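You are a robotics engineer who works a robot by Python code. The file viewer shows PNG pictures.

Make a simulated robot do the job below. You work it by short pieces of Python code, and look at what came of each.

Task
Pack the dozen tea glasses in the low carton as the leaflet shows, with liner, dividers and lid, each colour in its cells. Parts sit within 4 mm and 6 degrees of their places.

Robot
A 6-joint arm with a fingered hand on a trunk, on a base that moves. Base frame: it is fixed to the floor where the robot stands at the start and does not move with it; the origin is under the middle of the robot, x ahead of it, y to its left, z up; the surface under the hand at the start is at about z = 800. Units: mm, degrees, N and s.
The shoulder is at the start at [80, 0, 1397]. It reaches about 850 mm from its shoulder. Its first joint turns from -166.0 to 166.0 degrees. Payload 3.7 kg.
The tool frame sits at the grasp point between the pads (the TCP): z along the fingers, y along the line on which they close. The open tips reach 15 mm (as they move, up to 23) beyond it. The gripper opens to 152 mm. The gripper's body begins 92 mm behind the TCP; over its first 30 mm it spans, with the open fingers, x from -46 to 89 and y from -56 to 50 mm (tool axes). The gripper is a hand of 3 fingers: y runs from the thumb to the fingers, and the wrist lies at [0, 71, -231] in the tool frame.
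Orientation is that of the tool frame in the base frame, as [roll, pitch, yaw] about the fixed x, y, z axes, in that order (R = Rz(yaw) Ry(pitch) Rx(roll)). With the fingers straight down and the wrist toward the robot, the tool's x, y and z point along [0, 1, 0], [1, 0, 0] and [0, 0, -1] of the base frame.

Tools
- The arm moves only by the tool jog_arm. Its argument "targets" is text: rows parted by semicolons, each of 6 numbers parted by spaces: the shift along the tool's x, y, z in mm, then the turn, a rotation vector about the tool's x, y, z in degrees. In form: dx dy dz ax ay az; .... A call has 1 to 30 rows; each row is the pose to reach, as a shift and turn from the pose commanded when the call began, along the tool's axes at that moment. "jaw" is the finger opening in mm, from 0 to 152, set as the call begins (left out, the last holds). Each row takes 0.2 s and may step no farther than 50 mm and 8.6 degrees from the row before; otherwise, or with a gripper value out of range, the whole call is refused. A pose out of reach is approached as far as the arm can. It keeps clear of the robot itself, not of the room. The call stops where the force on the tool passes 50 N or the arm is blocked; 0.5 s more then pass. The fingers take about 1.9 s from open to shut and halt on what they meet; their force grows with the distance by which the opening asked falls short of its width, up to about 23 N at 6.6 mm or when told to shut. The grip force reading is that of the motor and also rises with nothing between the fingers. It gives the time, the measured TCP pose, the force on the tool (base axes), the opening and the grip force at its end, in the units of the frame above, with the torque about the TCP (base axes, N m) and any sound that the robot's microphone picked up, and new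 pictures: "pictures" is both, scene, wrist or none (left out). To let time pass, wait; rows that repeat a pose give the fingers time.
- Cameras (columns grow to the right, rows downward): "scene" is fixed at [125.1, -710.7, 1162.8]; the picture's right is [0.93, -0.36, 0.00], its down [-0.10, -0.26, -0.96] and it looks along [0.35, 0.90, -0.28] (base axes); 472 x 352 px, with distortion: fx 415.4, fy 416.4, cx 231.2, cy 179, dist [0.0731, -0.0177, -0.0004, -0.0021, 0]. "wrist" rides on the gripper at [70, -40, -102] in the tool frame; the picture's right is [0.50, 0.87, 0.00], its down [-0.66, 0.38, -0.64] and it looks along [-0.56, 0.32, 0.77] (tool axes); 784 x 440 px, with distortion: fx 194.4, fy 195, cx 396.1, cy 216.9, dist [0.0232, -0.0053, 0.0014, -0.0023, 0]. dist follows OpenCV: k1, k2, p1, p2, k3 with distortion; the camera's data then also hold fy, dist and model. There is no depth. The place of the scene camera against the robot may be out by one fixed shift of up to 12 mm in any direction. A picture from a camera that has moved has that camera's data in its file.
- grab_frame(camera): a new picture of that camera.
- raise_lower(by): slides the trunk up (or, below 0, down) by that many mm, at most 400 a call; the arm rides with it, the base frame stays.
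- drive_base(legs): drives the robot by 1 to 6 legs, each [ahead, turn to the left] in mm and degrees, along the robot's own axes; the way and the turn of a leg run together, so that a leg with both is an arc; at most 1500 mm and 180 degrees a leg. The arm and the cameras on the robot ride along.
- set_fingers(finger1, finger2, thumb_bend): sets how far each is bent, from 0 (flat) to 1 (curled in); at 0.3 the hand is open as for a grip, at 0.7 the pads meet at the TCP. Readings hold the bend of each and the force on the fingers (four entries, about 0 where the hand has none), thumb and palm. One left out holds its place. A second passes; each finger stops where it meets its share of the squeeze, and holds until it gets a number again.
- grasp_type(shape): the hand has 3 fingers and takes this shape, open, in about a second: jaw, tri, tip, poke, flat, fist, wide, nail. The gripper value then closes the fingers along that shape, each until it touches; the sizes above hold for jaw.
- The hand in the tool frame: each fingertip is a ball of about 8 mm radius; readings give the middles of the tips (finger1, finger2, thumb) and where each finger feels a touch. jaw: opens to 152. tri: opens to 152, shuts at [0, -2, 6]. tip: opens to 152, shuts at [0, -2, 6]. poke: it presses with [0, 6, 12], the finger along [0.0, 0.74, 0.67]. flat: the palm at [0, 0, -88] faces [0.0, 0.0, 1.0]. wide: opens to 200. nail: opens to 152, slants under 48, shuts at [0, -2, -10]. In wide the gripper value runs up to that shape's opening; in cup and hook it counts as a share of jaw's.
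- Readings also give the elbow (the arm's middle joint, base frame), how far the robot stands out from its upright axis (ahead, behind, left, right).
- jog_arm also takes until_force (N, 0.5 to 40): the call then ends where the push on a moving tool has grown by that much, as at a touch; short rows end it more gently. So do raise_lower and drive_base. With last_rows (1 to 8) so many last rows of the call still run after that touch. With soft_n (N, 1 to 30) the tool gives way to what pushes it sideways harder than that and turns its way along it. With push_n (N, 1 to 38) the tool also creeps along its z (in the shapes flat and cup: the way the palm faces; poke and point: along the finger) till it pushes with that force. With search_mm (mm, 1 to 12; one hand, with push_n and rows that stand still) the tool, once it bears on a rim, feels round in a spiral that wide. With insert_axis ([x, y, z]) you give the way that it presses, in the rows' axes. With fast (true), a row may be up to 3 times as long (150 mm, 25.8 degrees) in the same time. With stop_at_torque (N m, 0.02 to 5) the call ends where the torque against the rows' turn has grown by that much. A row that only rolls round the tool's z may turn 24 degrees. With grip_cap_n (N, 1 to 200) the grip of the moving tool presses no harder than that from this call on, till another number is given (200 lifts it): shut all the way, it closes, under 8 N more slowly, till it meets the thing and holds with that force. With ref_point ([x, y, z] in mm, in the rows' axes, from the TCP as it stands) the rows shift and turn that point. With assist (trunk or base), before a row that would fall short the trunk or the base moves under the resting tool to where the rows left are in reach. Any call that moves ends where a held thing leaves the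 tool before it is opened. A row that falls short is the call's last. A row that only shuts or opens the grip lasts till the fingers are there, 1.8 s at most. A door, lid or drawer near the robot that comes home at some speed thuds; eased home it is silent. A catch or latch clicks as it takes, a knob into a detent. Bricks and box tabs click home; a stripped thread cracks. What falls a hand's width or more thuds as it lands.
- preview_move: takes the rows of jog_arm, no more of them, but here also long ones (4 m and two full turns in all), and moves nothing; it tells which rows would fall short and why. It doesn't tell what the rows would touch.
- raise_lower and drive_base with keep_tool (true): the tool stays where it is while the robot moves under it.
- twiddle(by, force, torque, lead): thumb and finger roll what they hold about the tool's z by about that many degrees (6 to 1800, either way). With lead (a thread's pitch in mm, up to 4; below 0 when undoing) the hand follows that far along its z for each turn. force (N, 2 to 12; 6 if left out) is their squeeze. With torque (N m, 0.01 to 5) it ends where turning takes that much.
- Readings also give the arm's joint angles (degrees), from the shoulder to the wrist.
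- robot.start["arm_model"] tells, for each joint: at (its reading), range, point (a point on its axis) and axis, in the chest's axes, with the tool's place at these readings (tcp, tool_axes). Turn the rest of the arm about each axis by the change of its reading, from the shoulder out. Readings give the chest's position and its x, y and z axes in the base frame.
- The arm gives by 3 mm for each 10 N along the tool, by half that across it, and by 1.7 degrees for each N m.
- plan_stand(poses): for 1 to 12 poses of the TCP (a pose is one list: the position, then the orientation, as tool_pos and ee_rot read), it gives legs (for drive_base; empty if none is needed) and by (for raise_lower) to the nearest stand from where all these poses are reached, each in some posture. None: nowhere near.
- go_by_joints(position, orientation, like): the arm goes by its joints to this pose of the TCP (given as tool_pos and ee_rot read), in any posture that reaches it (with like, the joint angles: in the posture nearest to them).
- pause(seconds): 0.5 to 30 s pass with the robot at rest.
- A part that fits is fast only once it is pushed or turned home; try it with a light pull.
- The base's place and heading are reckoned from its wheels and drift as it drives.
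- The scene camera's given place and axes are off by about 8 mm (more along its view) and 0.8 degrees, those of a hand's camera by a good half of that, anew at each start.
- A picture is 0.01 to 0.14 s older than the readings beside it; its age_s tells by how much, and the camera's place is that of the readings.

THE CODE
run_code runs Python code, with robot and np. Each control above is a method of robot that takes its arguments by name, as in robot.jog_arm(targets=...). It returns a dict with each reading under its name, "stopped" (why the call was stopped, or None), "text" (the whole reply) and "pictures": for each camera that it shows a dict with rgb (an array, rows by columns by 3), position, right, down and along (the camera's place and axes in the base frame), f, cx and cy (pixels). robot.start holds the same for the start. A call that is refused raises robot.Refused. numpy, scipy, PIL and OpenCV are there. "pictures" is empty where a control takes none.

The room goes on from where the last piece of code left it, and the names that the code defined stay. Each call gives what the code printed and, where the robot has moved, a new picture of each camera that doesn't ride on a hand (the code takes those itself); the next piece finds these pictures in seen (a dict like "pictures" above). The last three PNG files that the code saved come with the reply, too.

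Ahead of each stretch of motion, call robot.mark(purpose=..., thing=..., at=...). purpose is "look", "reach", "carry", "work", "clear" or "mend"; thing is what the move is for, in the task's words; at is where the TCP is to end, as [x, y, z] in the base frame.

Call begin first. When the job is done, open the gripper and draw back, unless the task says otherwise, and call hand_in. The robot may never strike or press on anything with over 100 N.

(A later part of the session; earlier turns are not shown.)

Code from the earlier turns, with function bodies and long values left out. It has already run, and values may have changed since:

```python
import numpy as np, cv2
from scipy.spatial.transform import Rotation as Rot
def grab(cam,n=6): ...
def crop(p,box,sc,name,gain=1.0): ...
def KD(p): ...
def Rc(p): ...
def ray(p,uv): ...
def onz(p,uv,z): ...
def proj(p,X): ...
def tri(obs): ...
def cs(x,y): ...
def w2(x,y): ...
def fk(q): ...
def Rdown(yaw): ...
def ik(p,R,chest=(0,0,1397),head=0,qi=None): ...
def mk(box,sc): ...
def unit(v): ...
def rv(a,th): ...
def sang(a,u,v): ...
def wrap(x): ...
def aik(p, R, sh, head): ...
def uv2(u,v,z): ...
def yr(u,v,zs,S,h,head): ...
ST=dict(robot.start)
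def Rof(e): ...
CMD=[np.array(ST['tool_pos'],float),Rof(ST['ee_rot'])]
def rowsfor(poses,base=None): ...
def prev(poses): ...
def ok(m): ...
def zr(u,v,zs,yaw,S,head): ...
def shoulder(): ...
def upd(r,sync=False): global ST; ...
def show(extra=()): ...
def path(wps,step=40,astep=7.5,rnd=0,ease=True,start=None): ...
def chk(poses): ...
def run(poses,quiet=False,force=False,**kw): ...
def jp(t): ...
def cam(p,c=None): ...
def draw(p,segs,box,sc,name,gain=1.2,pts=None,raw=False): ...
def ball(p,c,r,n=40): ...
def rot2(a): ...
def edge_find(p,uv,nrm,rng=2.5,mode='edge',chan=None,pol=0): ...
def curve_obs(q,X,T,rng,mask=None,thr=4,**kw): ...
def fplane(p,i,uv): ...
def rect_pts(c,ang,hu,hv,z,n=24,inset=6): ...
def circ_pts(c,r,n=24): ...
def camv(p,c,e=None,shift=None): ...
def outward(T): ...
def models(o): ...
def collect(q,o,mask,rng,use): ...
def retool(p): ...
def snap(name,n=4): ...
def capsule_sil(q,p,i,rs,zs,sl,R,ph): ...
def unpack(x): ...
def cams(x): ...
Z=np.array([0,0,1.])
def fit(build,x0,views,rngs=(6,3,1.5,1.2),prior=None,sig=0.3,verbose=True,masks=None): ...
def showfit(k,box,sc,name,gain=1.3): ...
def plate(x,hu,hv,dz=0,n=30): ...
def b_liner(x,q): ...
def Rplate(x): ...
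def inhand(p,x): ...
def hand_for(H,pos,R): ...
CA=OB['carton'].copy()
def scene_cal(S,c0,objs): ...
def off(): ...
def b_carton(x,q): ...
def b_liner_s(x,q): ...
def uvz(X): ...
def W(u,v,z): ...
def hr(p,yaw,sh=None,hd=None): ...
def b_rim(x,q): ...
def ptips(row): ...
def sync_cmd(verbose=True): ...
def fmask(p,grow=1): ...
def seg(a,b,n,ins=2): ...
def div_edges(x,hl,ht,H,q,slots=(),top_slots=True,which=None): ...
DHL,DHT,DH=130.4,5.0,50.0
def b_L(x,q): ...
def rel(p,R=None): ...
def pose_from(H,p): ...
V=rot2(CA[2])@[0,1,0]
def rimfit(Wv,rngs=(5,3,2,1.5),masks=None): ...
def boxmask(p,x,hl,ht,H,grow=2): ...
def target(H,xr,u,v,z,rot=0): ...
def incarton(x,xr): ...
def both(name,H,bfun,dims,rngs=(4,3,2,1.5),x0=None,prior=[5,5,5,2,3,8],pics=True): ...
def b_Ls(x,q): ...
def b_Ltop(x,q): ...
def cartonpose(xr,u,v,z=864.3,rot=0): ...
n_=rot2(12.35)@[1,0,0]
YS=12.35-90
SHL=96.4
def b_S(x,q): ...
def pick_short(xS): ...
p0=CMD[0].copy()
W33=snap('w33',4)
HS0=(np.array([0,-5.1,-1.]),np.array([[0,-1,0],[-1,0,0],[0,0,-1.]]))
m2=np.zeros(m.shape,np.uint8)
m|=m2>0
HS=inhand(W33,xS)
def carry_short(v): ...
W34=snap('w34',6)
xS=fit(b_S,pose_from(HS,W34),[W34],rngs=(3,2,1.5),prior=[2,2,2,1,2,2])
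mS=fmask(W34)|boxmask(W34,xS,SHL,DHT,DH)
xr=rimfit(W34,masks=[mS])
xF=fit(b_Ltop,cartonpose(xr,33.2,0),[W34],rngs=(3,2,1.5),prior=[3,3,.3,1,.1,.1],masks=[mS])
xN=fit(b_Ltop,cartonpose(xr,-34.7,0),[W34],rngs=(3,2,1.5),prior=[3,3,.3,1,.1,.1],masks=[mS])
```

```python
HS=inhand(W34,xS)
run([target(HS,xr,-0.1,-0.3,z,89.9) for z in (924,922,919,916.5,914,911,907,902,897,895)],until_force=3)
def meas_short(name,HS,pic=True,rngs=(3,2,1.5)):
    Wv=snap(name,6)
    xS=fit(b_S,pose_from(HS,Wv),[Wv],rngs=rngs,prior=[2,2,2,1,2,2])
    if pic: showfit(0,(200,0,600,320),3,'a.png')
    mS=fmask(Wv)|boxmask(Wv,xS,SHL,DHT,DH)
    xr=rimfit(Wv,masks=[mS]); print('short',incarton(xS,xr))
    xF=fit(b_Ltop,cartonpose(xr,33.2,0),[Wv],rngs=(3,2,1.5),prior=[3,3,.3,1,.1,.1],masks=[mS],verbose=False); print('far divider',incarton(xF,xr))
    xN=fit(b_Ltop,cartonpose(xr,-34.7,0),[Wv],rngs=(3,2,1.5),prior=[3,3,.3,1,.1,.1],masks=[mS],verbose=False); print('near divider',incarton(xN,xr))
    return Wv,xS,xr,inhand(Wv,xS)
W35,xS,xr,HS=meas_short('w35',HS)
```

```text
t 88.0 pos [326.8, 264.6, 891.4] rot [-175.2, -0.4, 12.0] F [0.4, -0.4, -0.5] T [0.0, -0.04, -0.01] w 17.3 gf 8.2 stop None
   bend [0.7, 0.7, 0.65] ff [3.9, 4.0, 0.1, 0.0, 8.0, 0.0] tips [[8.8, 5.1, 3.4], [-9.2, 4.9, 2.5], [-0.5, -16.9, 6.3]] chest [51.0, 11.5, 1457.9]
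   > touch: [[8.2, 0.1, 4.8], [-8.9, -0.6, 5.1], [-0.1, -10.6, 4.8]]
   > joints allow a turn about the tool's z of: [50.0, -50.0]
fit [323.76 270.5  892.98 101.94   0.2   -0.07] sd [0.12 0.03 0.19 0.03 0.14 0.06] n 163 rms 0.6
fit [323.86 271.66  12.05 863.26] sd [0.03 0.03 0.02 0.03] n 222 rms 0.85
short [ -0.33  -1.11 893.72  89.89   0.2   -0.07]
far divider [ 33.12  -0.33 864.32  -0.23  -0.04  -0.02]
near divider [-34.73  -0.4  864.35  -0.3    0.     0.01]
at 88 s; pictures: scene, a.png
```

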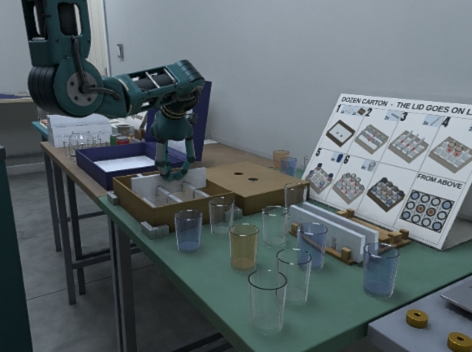

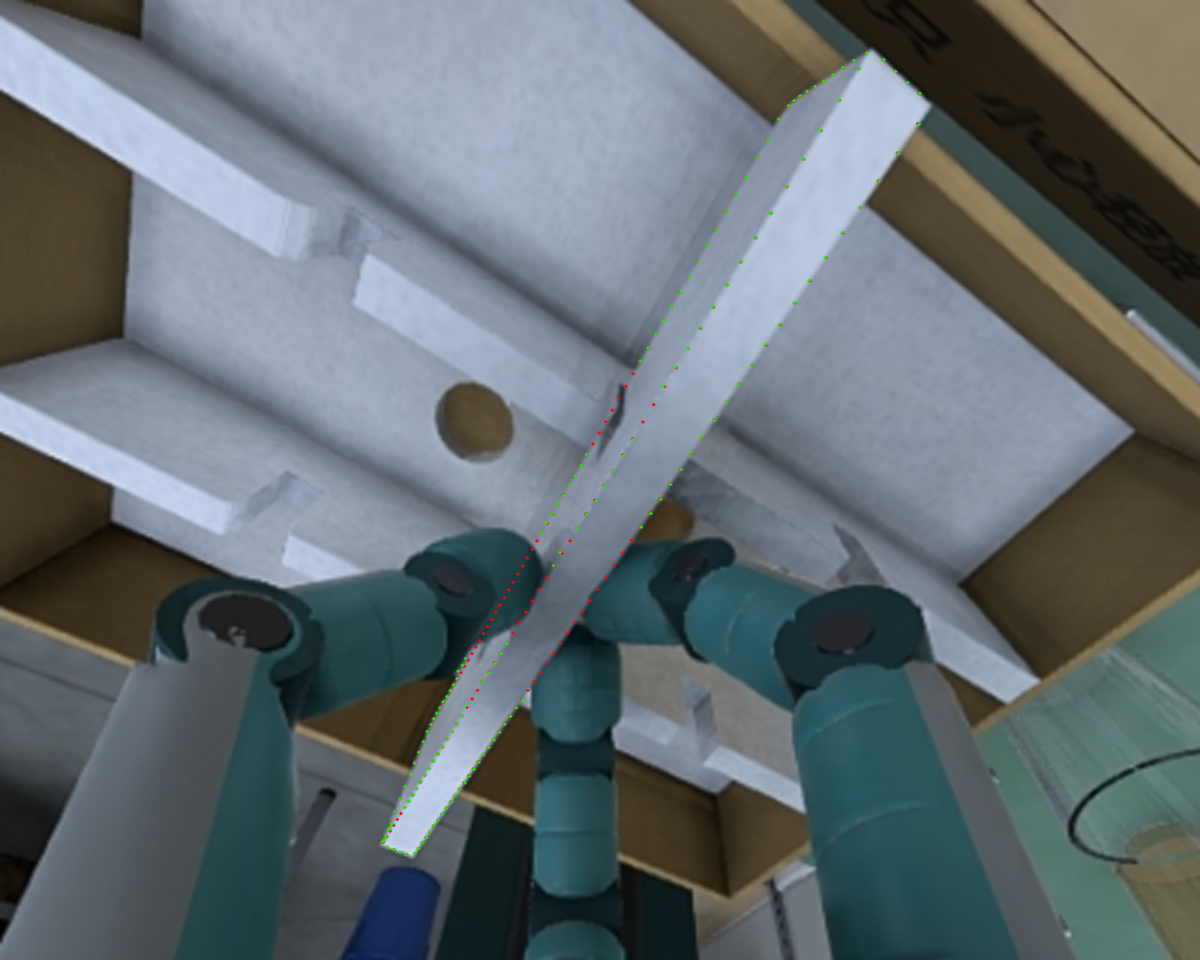

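```python
robot.mark(purpose='work',thing='short divider',at=list(map(float,W(0,-6,866))))
run([target(HS,xr,-0.55,-0.35,z,89.85) for z in (893,891.5,890,888,886,884,881,878,875,872.5,870.5,869,867.5)],until_force=4)
W36,xS,xr,HS=meas_short('w36',HS)
```

```text
t 91.0 pos [326.4, 264.1, 865.2] rot [-175.5, -0.8, 12.2] F [0.1, 0.2, -0.3] T [0.01, 0.03, 0.0] w 17.3 gf 8.1 stop None
   bend [0.7, 0.7, 0.65] ff [4.0, 4.1, 0.1, 0.1, 8.1, 0.0] tips [[8.8, 5.1, 3.4], [-9.2, 4.9, 2.5], [-0.5, -16.9, 6.3]] chest [51.0, 11.6, 1457.9]
   > touch: [[8.8, -0.7, 5.4], [-9.0, -0.3, 5.0], [-0.3, -10.9, 5.7]]
   > joints allow a turn about the tool's z of: [50.0, -60.0]
fit [323.09 270.08 867.07 102.19  -0.3    0.56] sd [0.12 0.03 0.19 0.03 0.14 0.07] n 157 rms 0.75
fit [323.8  270.06  12.24 863.7 ] sd [0.02 0.03 0.02 0.02] n 218 rms 0.99
short [ -0.69   0.17 867.37  89.96  -0.3    0.56]
far divider [ 33.03  -0.69 864.08  -0.25  -0.02  -0.02]
near divider [-34.56  -0.37 864.46  -0.33   0.01   0.03]
at 91 s; pictures: scene, a.png
```

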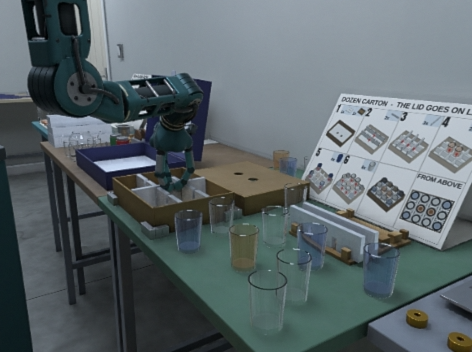

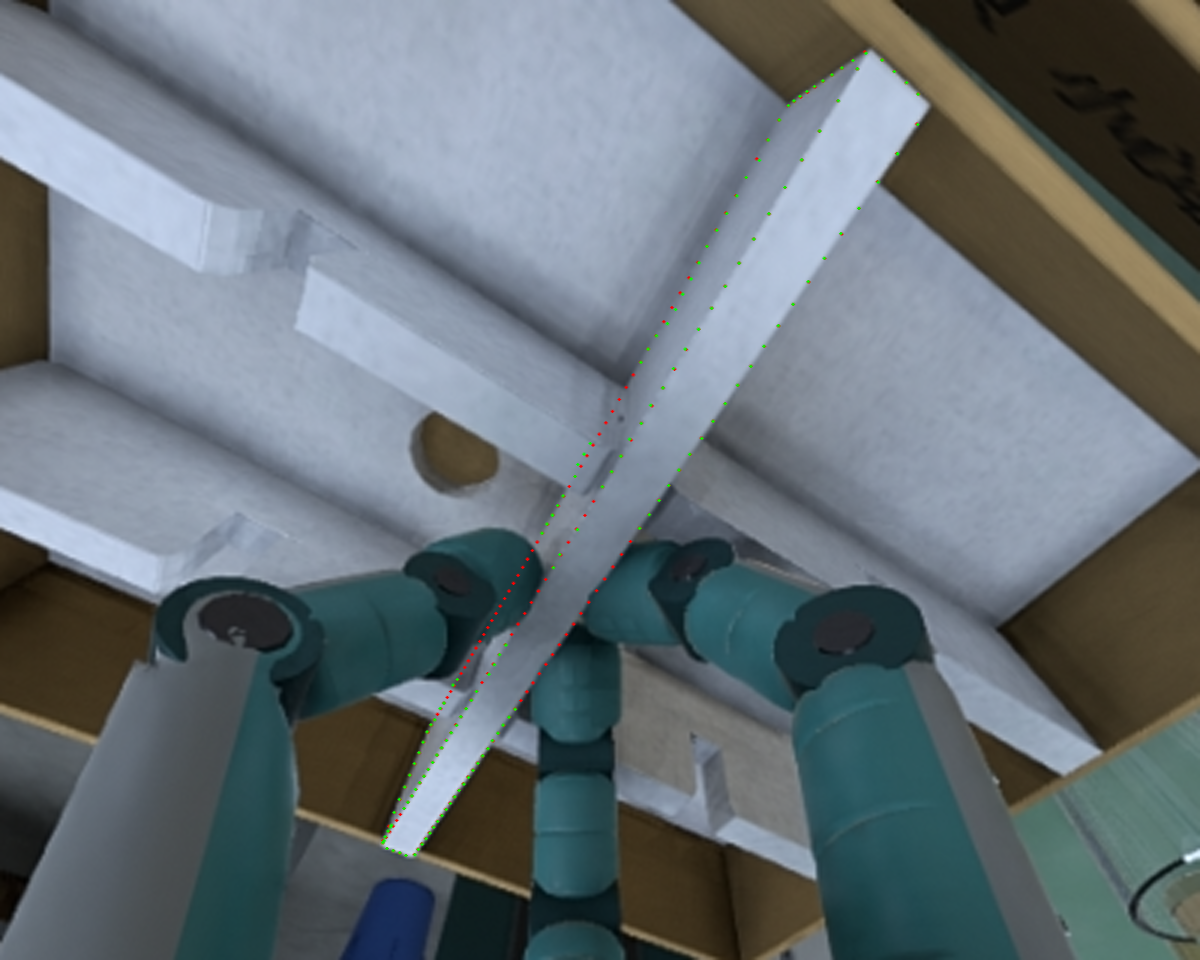

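```python
def release_short():
    robot.mark(purpose='clear',thing='short divider',at=list(map(float,CMD[0]+45*Z)))
    p0=CMD[0].copy(); R0c=CMD[1]
    run([(p0+dz*Z+s*V,R0c) for dz,s in ((0.6,0.5),(2,1.2),(5,1.3),(12,1.3),(25,1.3),(38,1.3),(42,1.3))],jaw=23.5)
release_short()
def b_Stop(x,q): return div_edges(x[:6],SHL,DHT,DH,q,(),top_slots=False,which=('topfront','topback','topend'))
def check_short(name,v):
    Wv=snap(name,6); xr=rimfit(Wv)
    xs_=fit(b_Stop,cartonpose(xr,-0.6,v,864.5,90),[Wv],rngs=(3,2,1.5),prior=[2,2,4,1,2,.1]); print('short',incarton(xs_,xr))
    showfit(0,(130,0,650,330),3,'a.png'); return Wv,xr
W37,xr=check_short('w37',0)
S37=grab('scene',8); crop(S37,(100,150,260,245),9,'b.png',1.3)
```

```text
t 93.2 pos [325.3, 266.7, 907.0] rot [-175.5, -0.8, 12.2] F [1.2, 0.4, 0.1] T [-0.03, 0.02, -0.01] w 23.5 gf 0.0 stop None
   bend [0.64, 0.64, 0.64] ff [0.0, 0.0, 0.0, 0.0, 0.0, 0.0] tips [[17.6, 10.1, 6.3], [-16.0, 9.9, 5.6], [0.3, -19.9, 5.5]] chest [51.0, 11.6, 1457.9]
   > joints allow a turn about the tool's z of: [50.0, -50.0]
fit [323.62 272.48  12.2  862.23] sd [0.02 0.03 0.02 0.03] n 238 rms 0.85
fit [323.97 272.85 862.28 102.35   0.12   0.  ] sd [0.22 0.04 0.44 0.06 0.38 0.1 ] n 115 rms 0.51
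short [  0.42   0.29 864.05  90.15   0.12   0.  ]
at 93 s; pictures: scene, a.png, b.png
```

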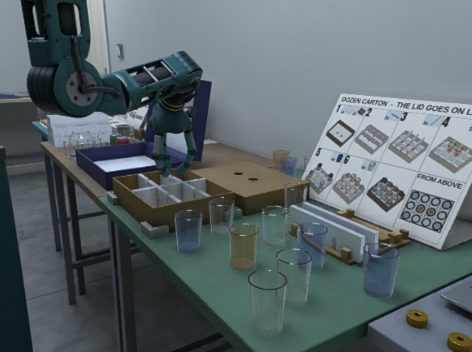

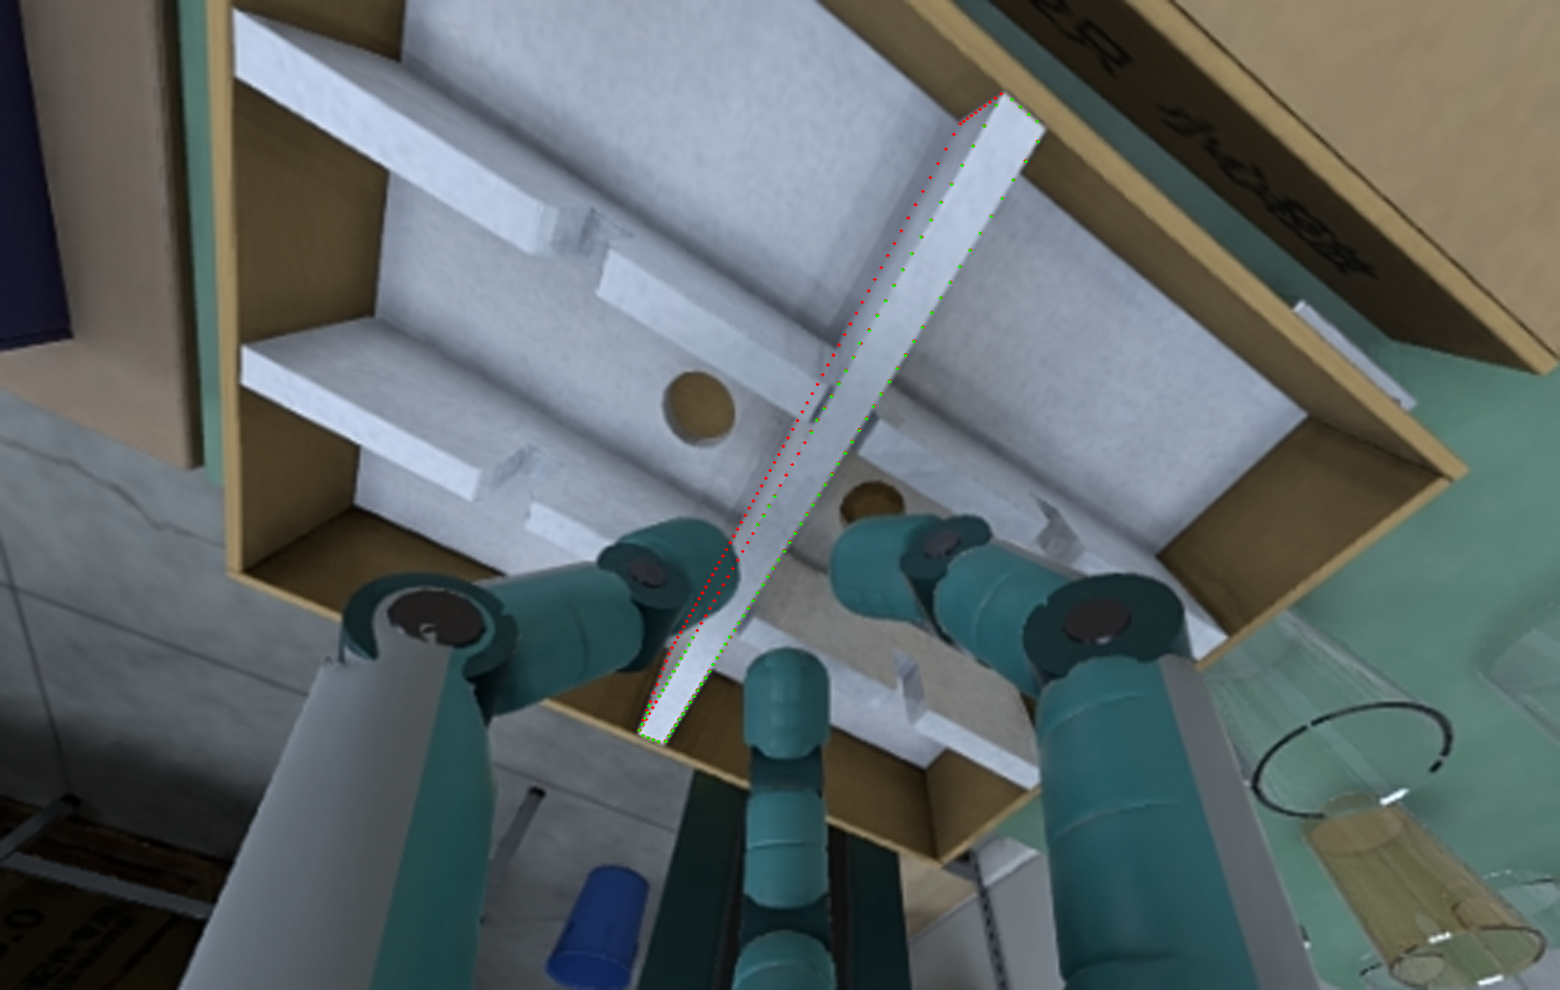

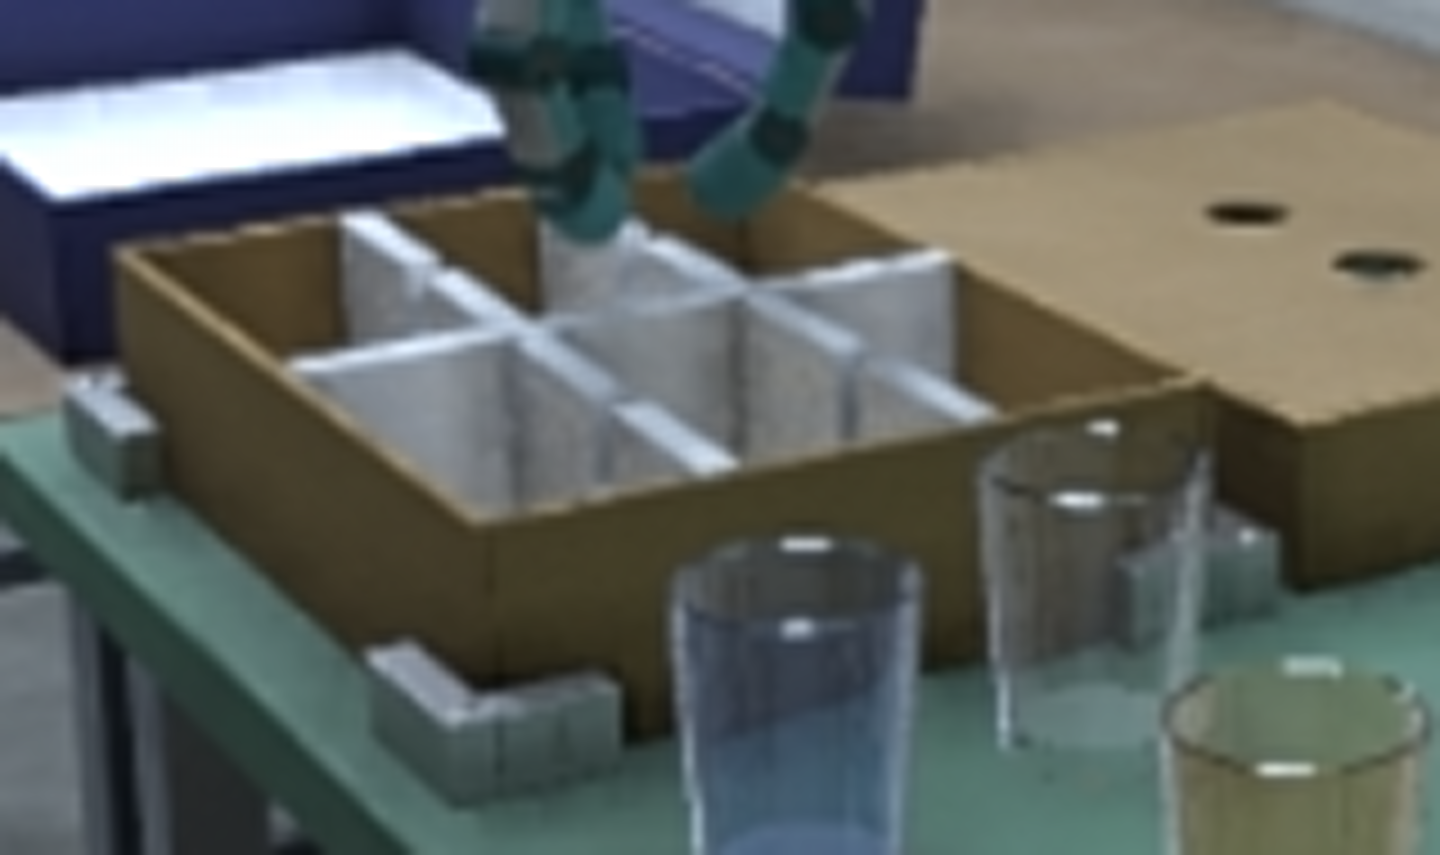

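```python
HSprev=HS
def goto_short(pS,name):
    n_=rot2(12.25)@[1,0,0]; hv=pS-5*n_
    robot.mark(purpose='reach',thing='short divider',at=list(map(float,hv)))
    mid=CMD[0]*0.85+hv*0.15; mid[2]=917
    ps=path([(mid,Rot.from_euler('z',-12,degrees=True).as_matrix()@Rdown(12.2)),(hv+57*Z,Rdown(YS)),(hv+30*Z,Rdown(YS))],step=45,astep=7.8,rnd=30); print(chk(ps),len(ps))
    run(ps)
    Wv=snap(name,6)
    x=fit(b_S,[*pS,12.25,0,0],[Wv],rngs=(5,3,2,1.5),prior=[5,5,5,1,.5,2]); showfit(0,(200,0,600,300),3,'a.png'); return x
xS=goto_short(np.array([629.97,-30.81,858.5])-36*n_,'w38')
```

```text
{'reach': 75.2, 'q6': 28.0, 'q7': 23.4, 'col': 114.2, 'q4': 37.0, 'rho': 257.4} 14
t 96.5 pos [590.1, -40.4, 888.3] rot [179.9, 0.1, -77.7] F [0.2, 0.1, 0.0] T [-0.01, 0.0, 0.01] w 23.3 gf 0.0 stop None
   bend [0.64, 0.64, 0.64] ff [0.0, 0.0, 0.0, 0.1, 0.0, 0.0] tips [[17.6, 10.1, 6.3], [-16.0, 9.9, 5.6], [0.3, -19.9, 5.5]] chest [50.9, 11.6, 1457.9]
   > joints allow a turn about the tool's z of: [10.0, -90.0]
fit [595.69 -38.55 858.13  12.14   0.06  -0.09] sd [0.04 0.12 0.23 0.04 0.15 0.08] n 166 rms 0.62
at 96 s; pictures: scene, a.png
```

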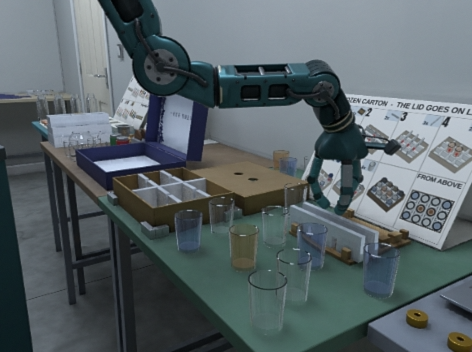

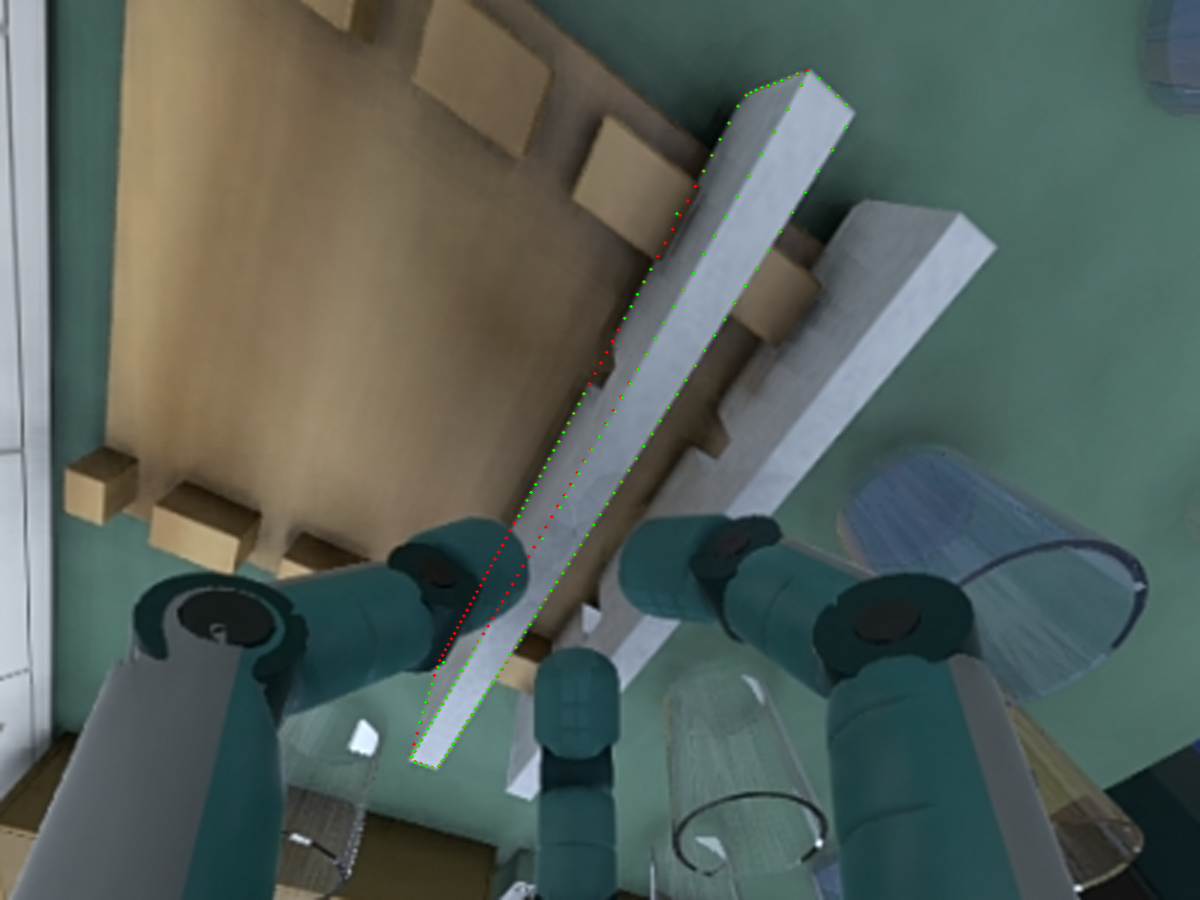

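```python
def lift_carry_short(v):
    robot.mark(purpose='carry',thing='short divider',at=list(map(float,W(0,v-6,866))))
    p0=CMD[0].copy(); R0c=CMD[1]
    ps=[(p0+dz*Z,R0c) for dz in (3,10,24,42)]
    a=hand_for(HSprev,W(15,v-50,947),rot2(CA[2]+90-12)); b=hand_for(HSprev,W(-0.3,v,925),rot2(CA[2]+90))
    ps+=path([(p0+92*Z,R0c),a,b],step=33,astep=6.5,rnd=[25,30],start=ps[-1]); print(chk(ps),len(ps))
    run(ps)
HS=pick_short(xS)
lift_carry_short(68.2)
W39,xS,xr,HS=meas_short('w39',HSprev,rngs=(6,4,3,2,1.5)); print(HS)
```

```text
t 98.5 pos [589.5, -39.0, 858.2] rot [180.0, 0.1, -77.7] F [0.1, 0.4, 0.2] T [0.0, 0.0, -0.01] w 23.3 gf 0.0 stop None
   bend [0.64, 0.64, 0.64] ff [0.0, 0.0, 0.0, 0.0, 0.0, 0.0] tips [[17.6, 10.1, 6.3], [-16.0, 9.9, 5.6], [0.3, -19.9, 5.5]] chest [51.1, 11.5, 1457.9]
   > joints allow a turn about the tool's z of: [10.0, -70.0]
t 99.6 pos [589.6, -39.0, 858.2] rot [180.0, 0.1, -77.6] F [-0.2, -0.1, 0.4] T [-0.02, -0.04, 0.02] w 16.9 gf 7.7 stop None
   bend [0.69, 0.69, 0.65] ff [3.6, 4.5, 0.1, 0.1, 8.3, 0.1] tips [[10.6, 6.3, 4.0], [-11.3, 7.0, 3.6], [-0.2, -16.0, 5.7]] chest [51.2, 11.5, 1457.9]
   > mean force: [0.4, -0.01, -0.12]
   > touch: [[11.1, -0.7, 4.7], [-10.9, -0.1, 4.5], [0.7, -10.4, 6.4]]
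   > joints allow a turn about the tool's z of: [10.0, -70.0]
{'reach': 57.4, 'q6': 32.9, 'q7': 19.3, 'col': 118.0, 'q4': 31.1, 'rho': 256.4} 22
t 104.5 pos [313.5, 332.5, 922.2] rot [-175.3, -0.7, 11.9] F [-0.5, -0.2, -0.4] T [0.03, 0.0, -0.02] w 16.3 gf 7.8 stop None
   bend [0.68, 0.69, 0.65] ff [3.5, 4.8, 0.0, 0.0, 8.4, 0.1] tips [[10.7, 6.7, 3.8], [-9.9, 6.9, 4.7], [-0.2, -16.0, 5.7]] chest [51.0, 11.6, 1457.9]
   > touch: [[11.0, -0.3, 4.2], [-10.3, 0.2, 4.9], [0.4, -10.7, 5.2]]
   > joints allow a turn about the tool's z of: [40.0, -60.0]
fit [313.45 337.68 924.18 101.25  -1.    -3.16] sd [0.13 0.03 0.18 0.03 0.13 0.06] n 164 rms 0.72
fit [324.1  270.65  12.04 863.63] sd [0.02 0.03 0.02 0.05] n 227 rms 0.59
short [  3.57  67.78 924.55  89.21  -1.    -3.16]
far divider [ 33.73  -0.04 864.27   0.52  -0.04  -0.01]
near divider [-33.23  -0.21 864.28  -1.56  -0.01  -0.  ]
(array([ 1.04, -5.22, -1.54]), array([[ 0.01, -1.  , -0.01],
       [-1.  , -0.01, -0.03],
       [ 0.03,  0.01, -1.  ]]))
at 105 s; pictures: scene, a.png
```

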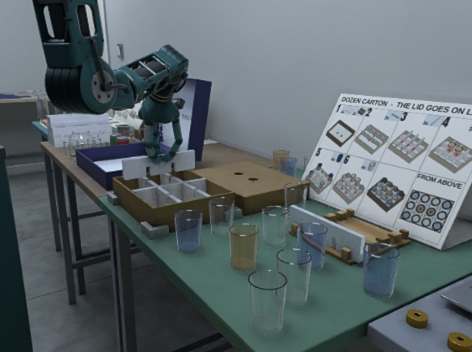

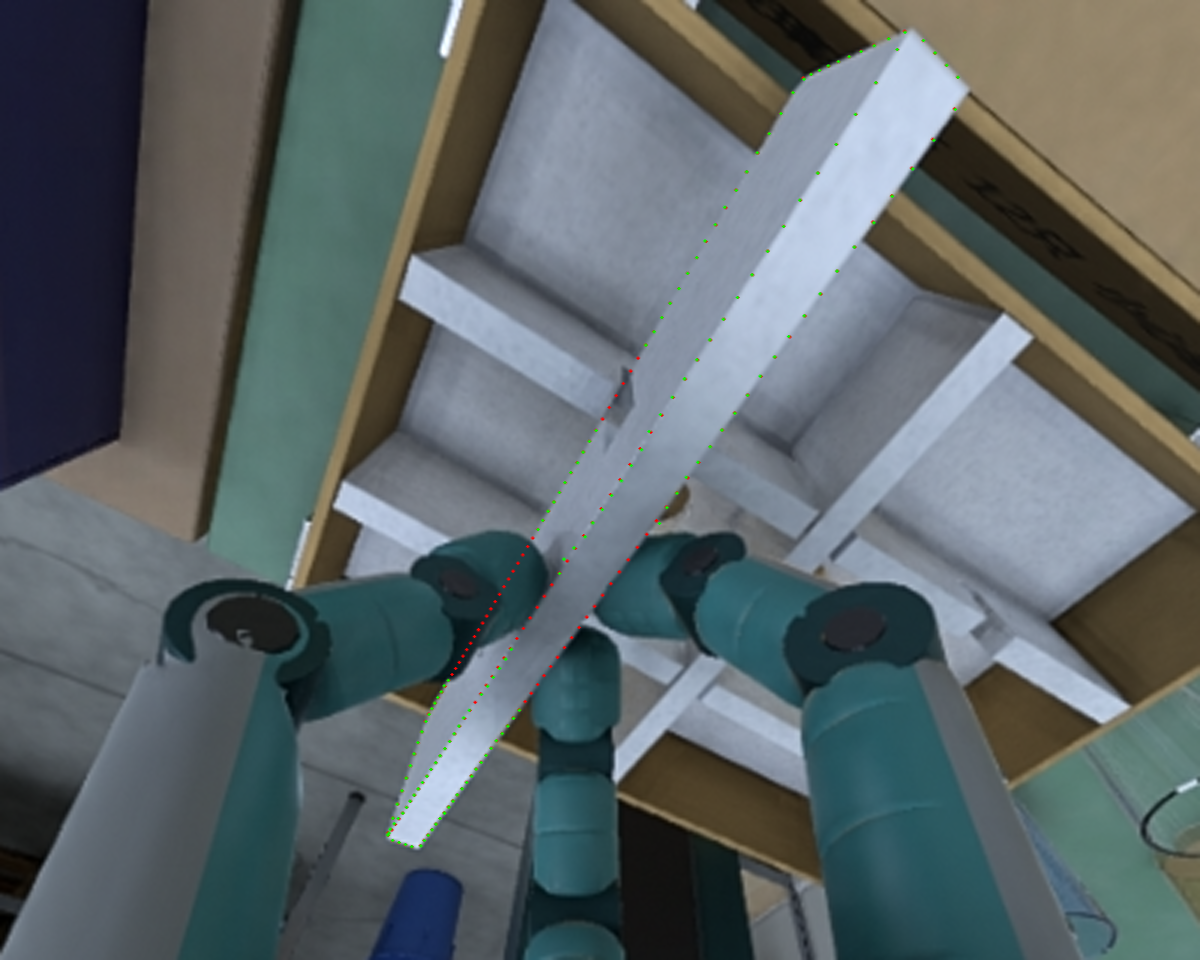

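```python
def longs(Wv,xr,m,pics=None,init=((33.7,0.5),(-33.2,-1.5))):
    out=[]
    for k,(u,r_) in enumerate(init):
        x=fit(b_Ltop,cartonpose(xr,u,0,rot=r_),[Wv],rngs=(4,3,2,1.5),prior=[3,3,.3,2,.1,.1],masks=[m],verbose=False); c=incarton(x,xr)
        print(('far ','near')[k],c,'u at v=+68,0,-68:',c[0]-np.array([68,0,-68])*np.sin(np.radians(c[3]))); out.append(c)
        if pics: showfit(0,pics,3,('a.png','b.png')[k])
    return out
longs(W37,rimfit(W37),fmask(W37))
longs(W39,xr,fmask(W39)|boxmask(W39,xS,SHL,DHT,DH),pics=(260,40,620,320))
```

```text
fit [323.62 272.48  12.2  862.23] sd [0.02 0.03 0.02 0.03] n 238 rms 0.85
far  [ 33.5    0.2  863.96   0.51  -0.01  -0.02] u at v=+68,0,-68: [32.89 33.5  34.1 ]
near [-33.45  -0.24 864.29  -1.51   0.     0.01] u at v=+68,0,-68: [-31.66 -33.45 -35.24]
far  [ 33.72  -0.04 864.28   0.53  -0.04  -0.01] u at v=+68,0,-68: [33.1  33.72 34.34]
near [-33.23  -0.24 864.28  -1.58   0.    -0.  ] u at v=+68,0,-68: [-31.35 -33.23 -35.1 ]
at 105 s; pictures: a.png, b.png
```

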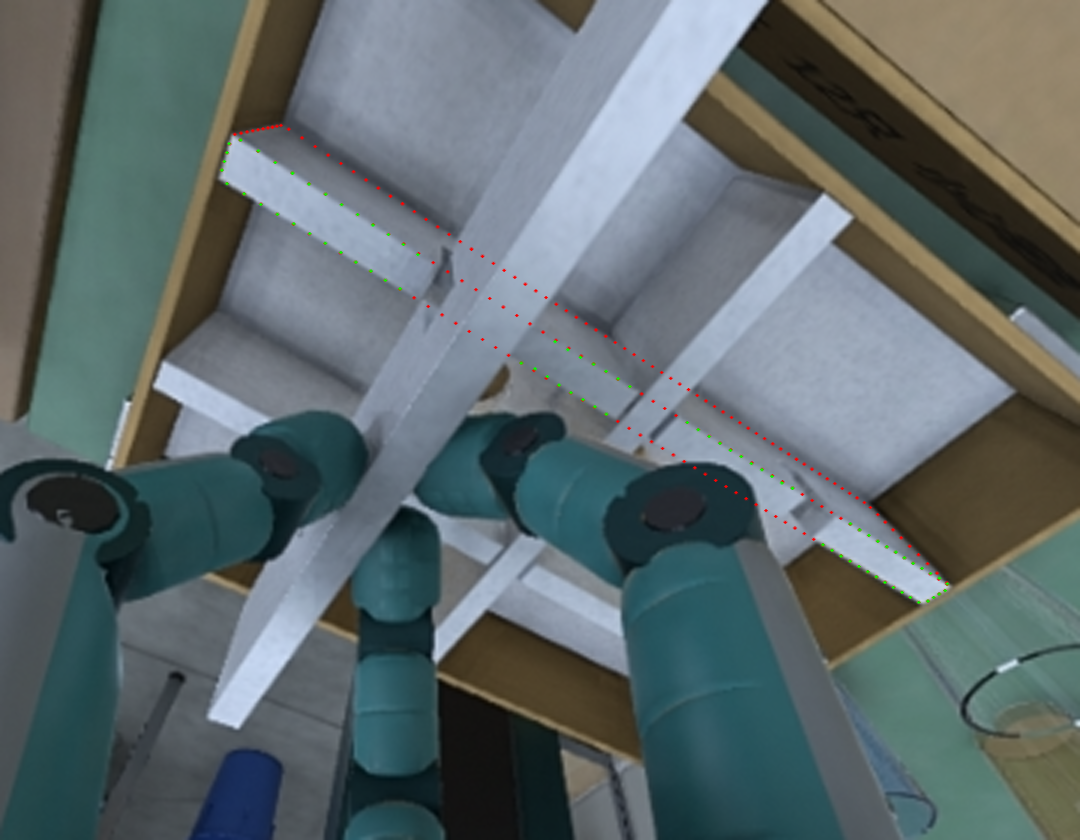

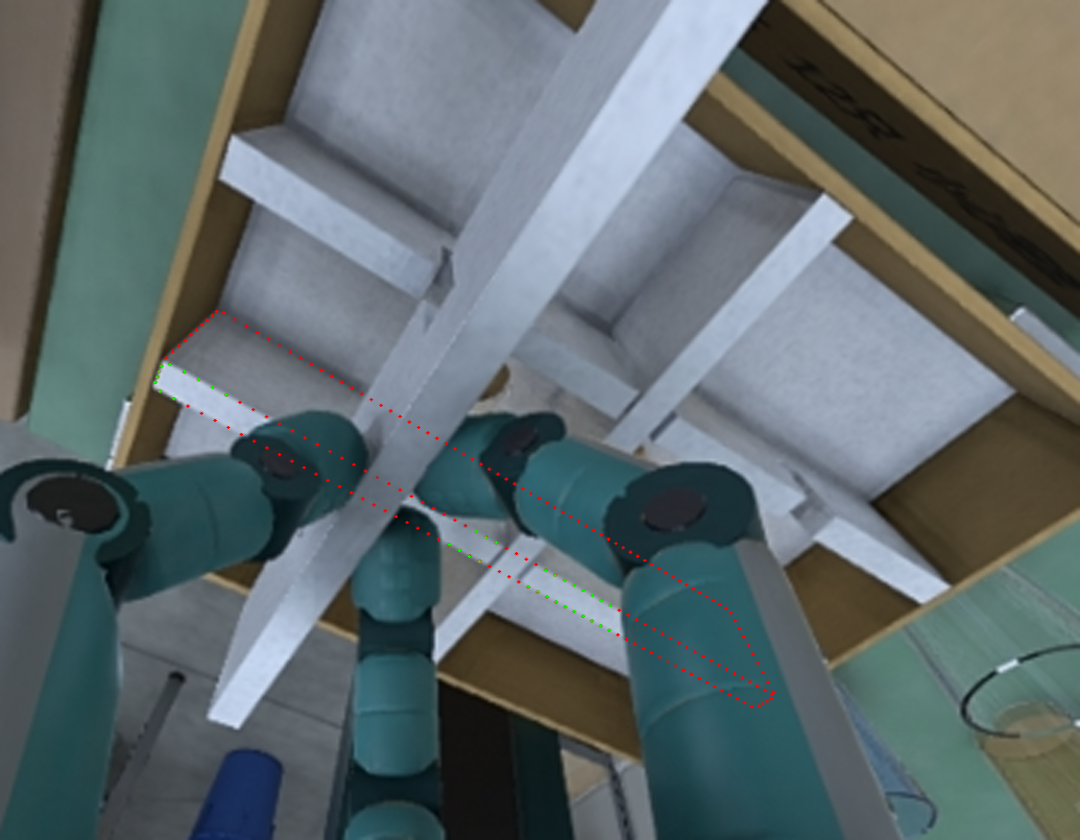

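```python
robot.mark(purpose='carry',thing='short divider',at=list(map(float,W(0,-74,866))))
ps=path([target(HS,xr,-0.2,-68.4,924,89.9)],step=30); print(chk(ps)); run(ps)
W40,xS,xr,HS=meas_short('w40',HS,rngs=(4,3,2,1.5))
L_=longs(W40,xr,fmask(W40)|boxmask(W40,xS,SHL,DHT,DH))
```

```text
{'reach': 188.7, 'q6': 16.4, 'q7': 51.1, 'col': 104.8, 'q4': 33.2, 'rho': 246.4}
t 106.4 pos [338.8, 197.9, 922.0] rot [-177.9, 0.6, 12.9] F [0.0, -0.6, -0.6] T [0.03, -0.03, 0.0] w 16.1 gf 7.9 stop None
   bend [0.68, 0.69, 0.65] ff [3.7, 4.6, 0.1, 0.0, 8.4, 0.0] tips [[10.4, 6.0, 4.1], [-9.9, 6.9, 4.7], [-0.2, -16.0, 5.7]] chest [51.0, 11.5, 1457.9]
   > touch: [[11.5, 0.2, 4.7], [-10.1, -0.2, 4.7], [0.1, -10.0, 5.5]]
   > joints allow a turn about the tool's z of: [60.0, -20.0]
fit [338.96 203.18 923.66 102.21   1.02  -0.69] sd [0.13 0.04 0.18 0.03 0.13 0.06] n 163 rms 0.74
fit [324.67 270.44  12.19 863.54] sd [0.04 0.03 0.02 0.03] n 163 rms 0.9
short [ -0.23 -68.76 924.12  90.02   1.02  -0.69]
far divider [ 33.73  -0.12 863.98   0.49  -0.    -0.02]
near divider [-33.42   0.17 864.1   -1.56  -0.02  -0.  ]
far  [ 33.74  -0.12 863.98   0.49  -0.    -0.02] u at v=+68,0,-68: [33.15 33.74 34.32]
near [-33.41   0.14 864.12  -1.57  -0.01  -0.01] u at v=+68,0,-68: [-31.55 -33.41 -35.28]
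at 106 s; pictures: scene, a.png
```

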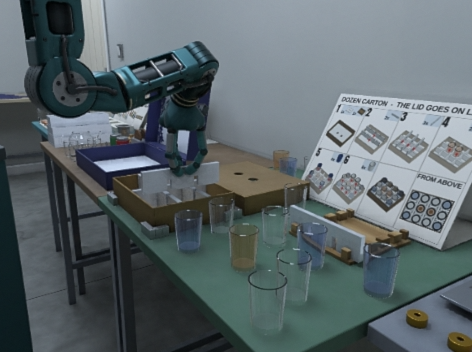

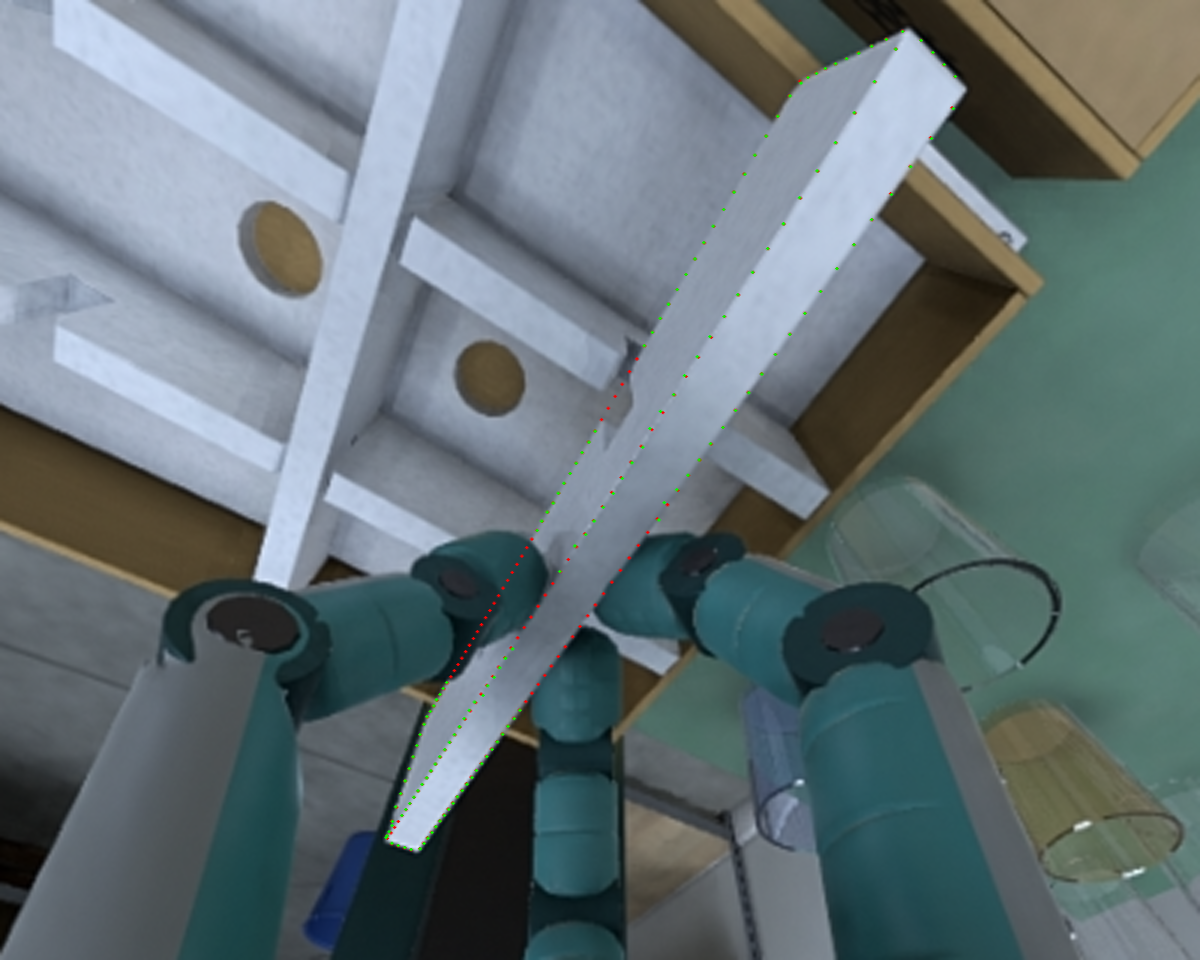

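```python
run([target(HS,xr,-0.2,-68.2,z,90.0) for z in (923,921,918.5,916,913.5,911,907,902,897,895)],until_force=3)
W41,xS,xr,HS=meas_short('w41',HS)
```

```text
t 108.9 pos [337.1, 197.2, 893.8] rot [-178.6, -0.4, 13.0] F [0.9, 0.2, -0.4] T [-0.01, 0.0, 0.0] w 16.6 gf 7.5 stop None
   bend [0.69, 0.69, 0.65] ff [3.9, 4.7, 0.0, 0.0, 8.7, 0.1] tips [[10.4, 6.0, 4.1], [-9.9, 6.9, 4.7], [-0.2, -16.0, 5.7]] chest [51.0, 11.6, 1457.9]
   > touch: [[11.0, -0.3, 3.9], [-10.1, -0.3, 4.3], [0.2, -10.2, 4.7]]
   > joints allow a turn about the tool's z of: [60.0, -30.0]
fit [337.02 202.54 895.57 102.38  -0.65   0.6 ] sd [0.13 0.04 0.17 0.03 0.12 0.06] n 160 rms 0.63
fit [322.96 270.26  12.33 863.99] sd [0.03 0.03 0.02 0.02] n 186 rms 0.97
short [ -0.73 -69.16 895.58  90.05  -0.65   0.6 ]
far divider [ 34.14  -0.39 863.88   0.11  -0.    -0.03]
near divider [-32.89  -0.07 864.28  -1.46   0.     0.02]
at 109 s; pictures: scene, a.png
```

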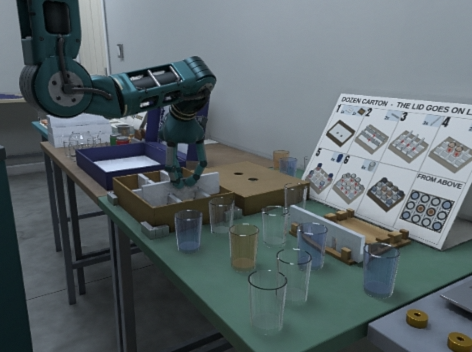

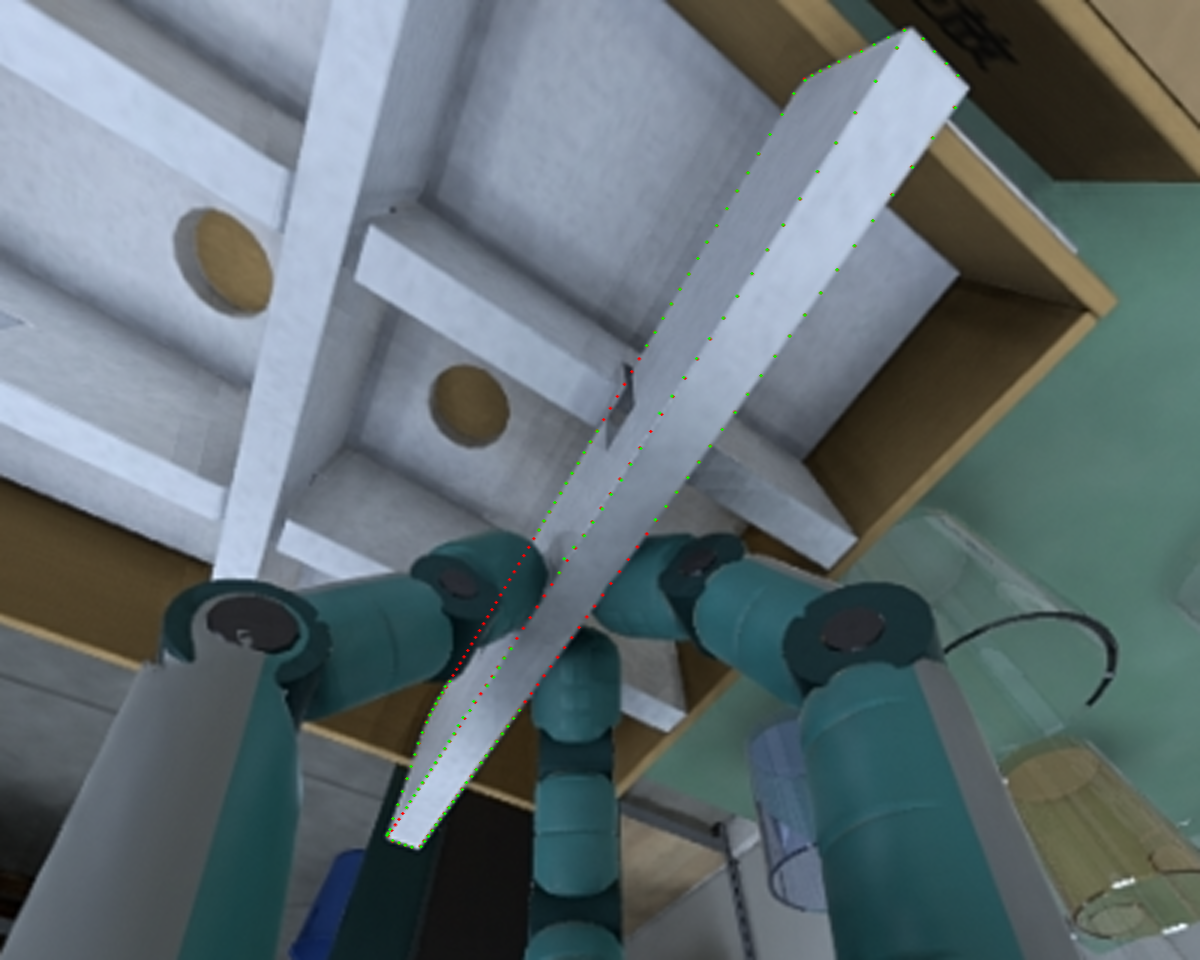

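```python
def target(H,xr,u,v,z,rot=0,g=0.6):
    R=rot2(xr[2]); p=np.array([xr[0],xr[1],z+xr[3]-864.0])+R@[u,v,0]
    ph,Rh=hand_for(H,p,rot2(xr[2]+rot))
    dp=CMD[0]-np.array(ST['tool_pos']); dR=Rot.from_matrix(Rof(ST['ee_rot']).T@CMD[1]).as_rotvec()
    return ph+g*dp, Rh@Rot.from_rotvec(g*dR*0.5).as_matrix()
sync_cmd()
robot.mark(purpose='work',thing='short divider',at=list(map(float,W(0,-74,870))))
run([target(HS,xr,0.1,-68.4,z,90.0) for z in (894,892,890,888,886,884,881,878,875,872.5,871)],until_force=4)
W42,xS,xr,HS=meas_short('w42',HS)
L_=longs(W42,xr,fmask(W42)|boxmask(W42,xS,SHL,DHT,DH))
```

```text
cmd [337.67 198.17 893.67] [-178.77   -0.46   12.93] was [337.86 198.1  893.73] [-178.78   -0.46   12.92] read [337.1, 197.2, 893.8] [-178.6, -0.4, 13.0]
t 111.7 pos [337.6, 199.2, 870.2] rot [-178.2, 0.3, 12.9] F [0.8, 1.2, -0.4] T [0.0, -0.01, -0.03] w 16.6 gf 7.3 stop None
   bend [0.69, 0.69, 0.65] ff [4.2, 4.5, 0.0, 0.1, 8.7, 0.0] tips [[10.4, 6.0, 4.1], [-11.6, 6.3, 3.7], [-0.2, -16.0, 5.7]] chest [51.0, 11.6, 1457.9]
   > touch: [[11.4, -0.1, 4.2], [-9.4, -0.1, 4.8], [0.3, -9.8, 5.3]]
   > joints allow a turn about the tool's z of: [60.0, -40.0]
fit [337.35 204.61 872.36 102.27   0.41   0.51] sd [0.12 0.04 0.17 0.03 0.12 0.06] n 159 rms 0.73
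fit [323.84 271.4   12.06 864.73] sd [0.03 0.07 0.03 0.05] n 158 rms 0.74
short [ -0.74 -68.13 871.64  90.21   0.41   0.51]
far divider [ 33.49  -0.   863.9   -0.04  -0.01  -0.03]
near divider [-33.23  -0.4  864.41  -1.01   0.01   0.02]
far  [ 33.49  -0.01 863.91  -0.04  -0.01  -0.03] u at v=+68,0,-68: [33.54 33.49 33.44]
near [-33.21  -0.41 864.43  -1.01   0.01   0.02] u at v=+68,0,-68: [-32.01 -33.21 -34.41]
at 112 s; pictures: scene, a.png
```

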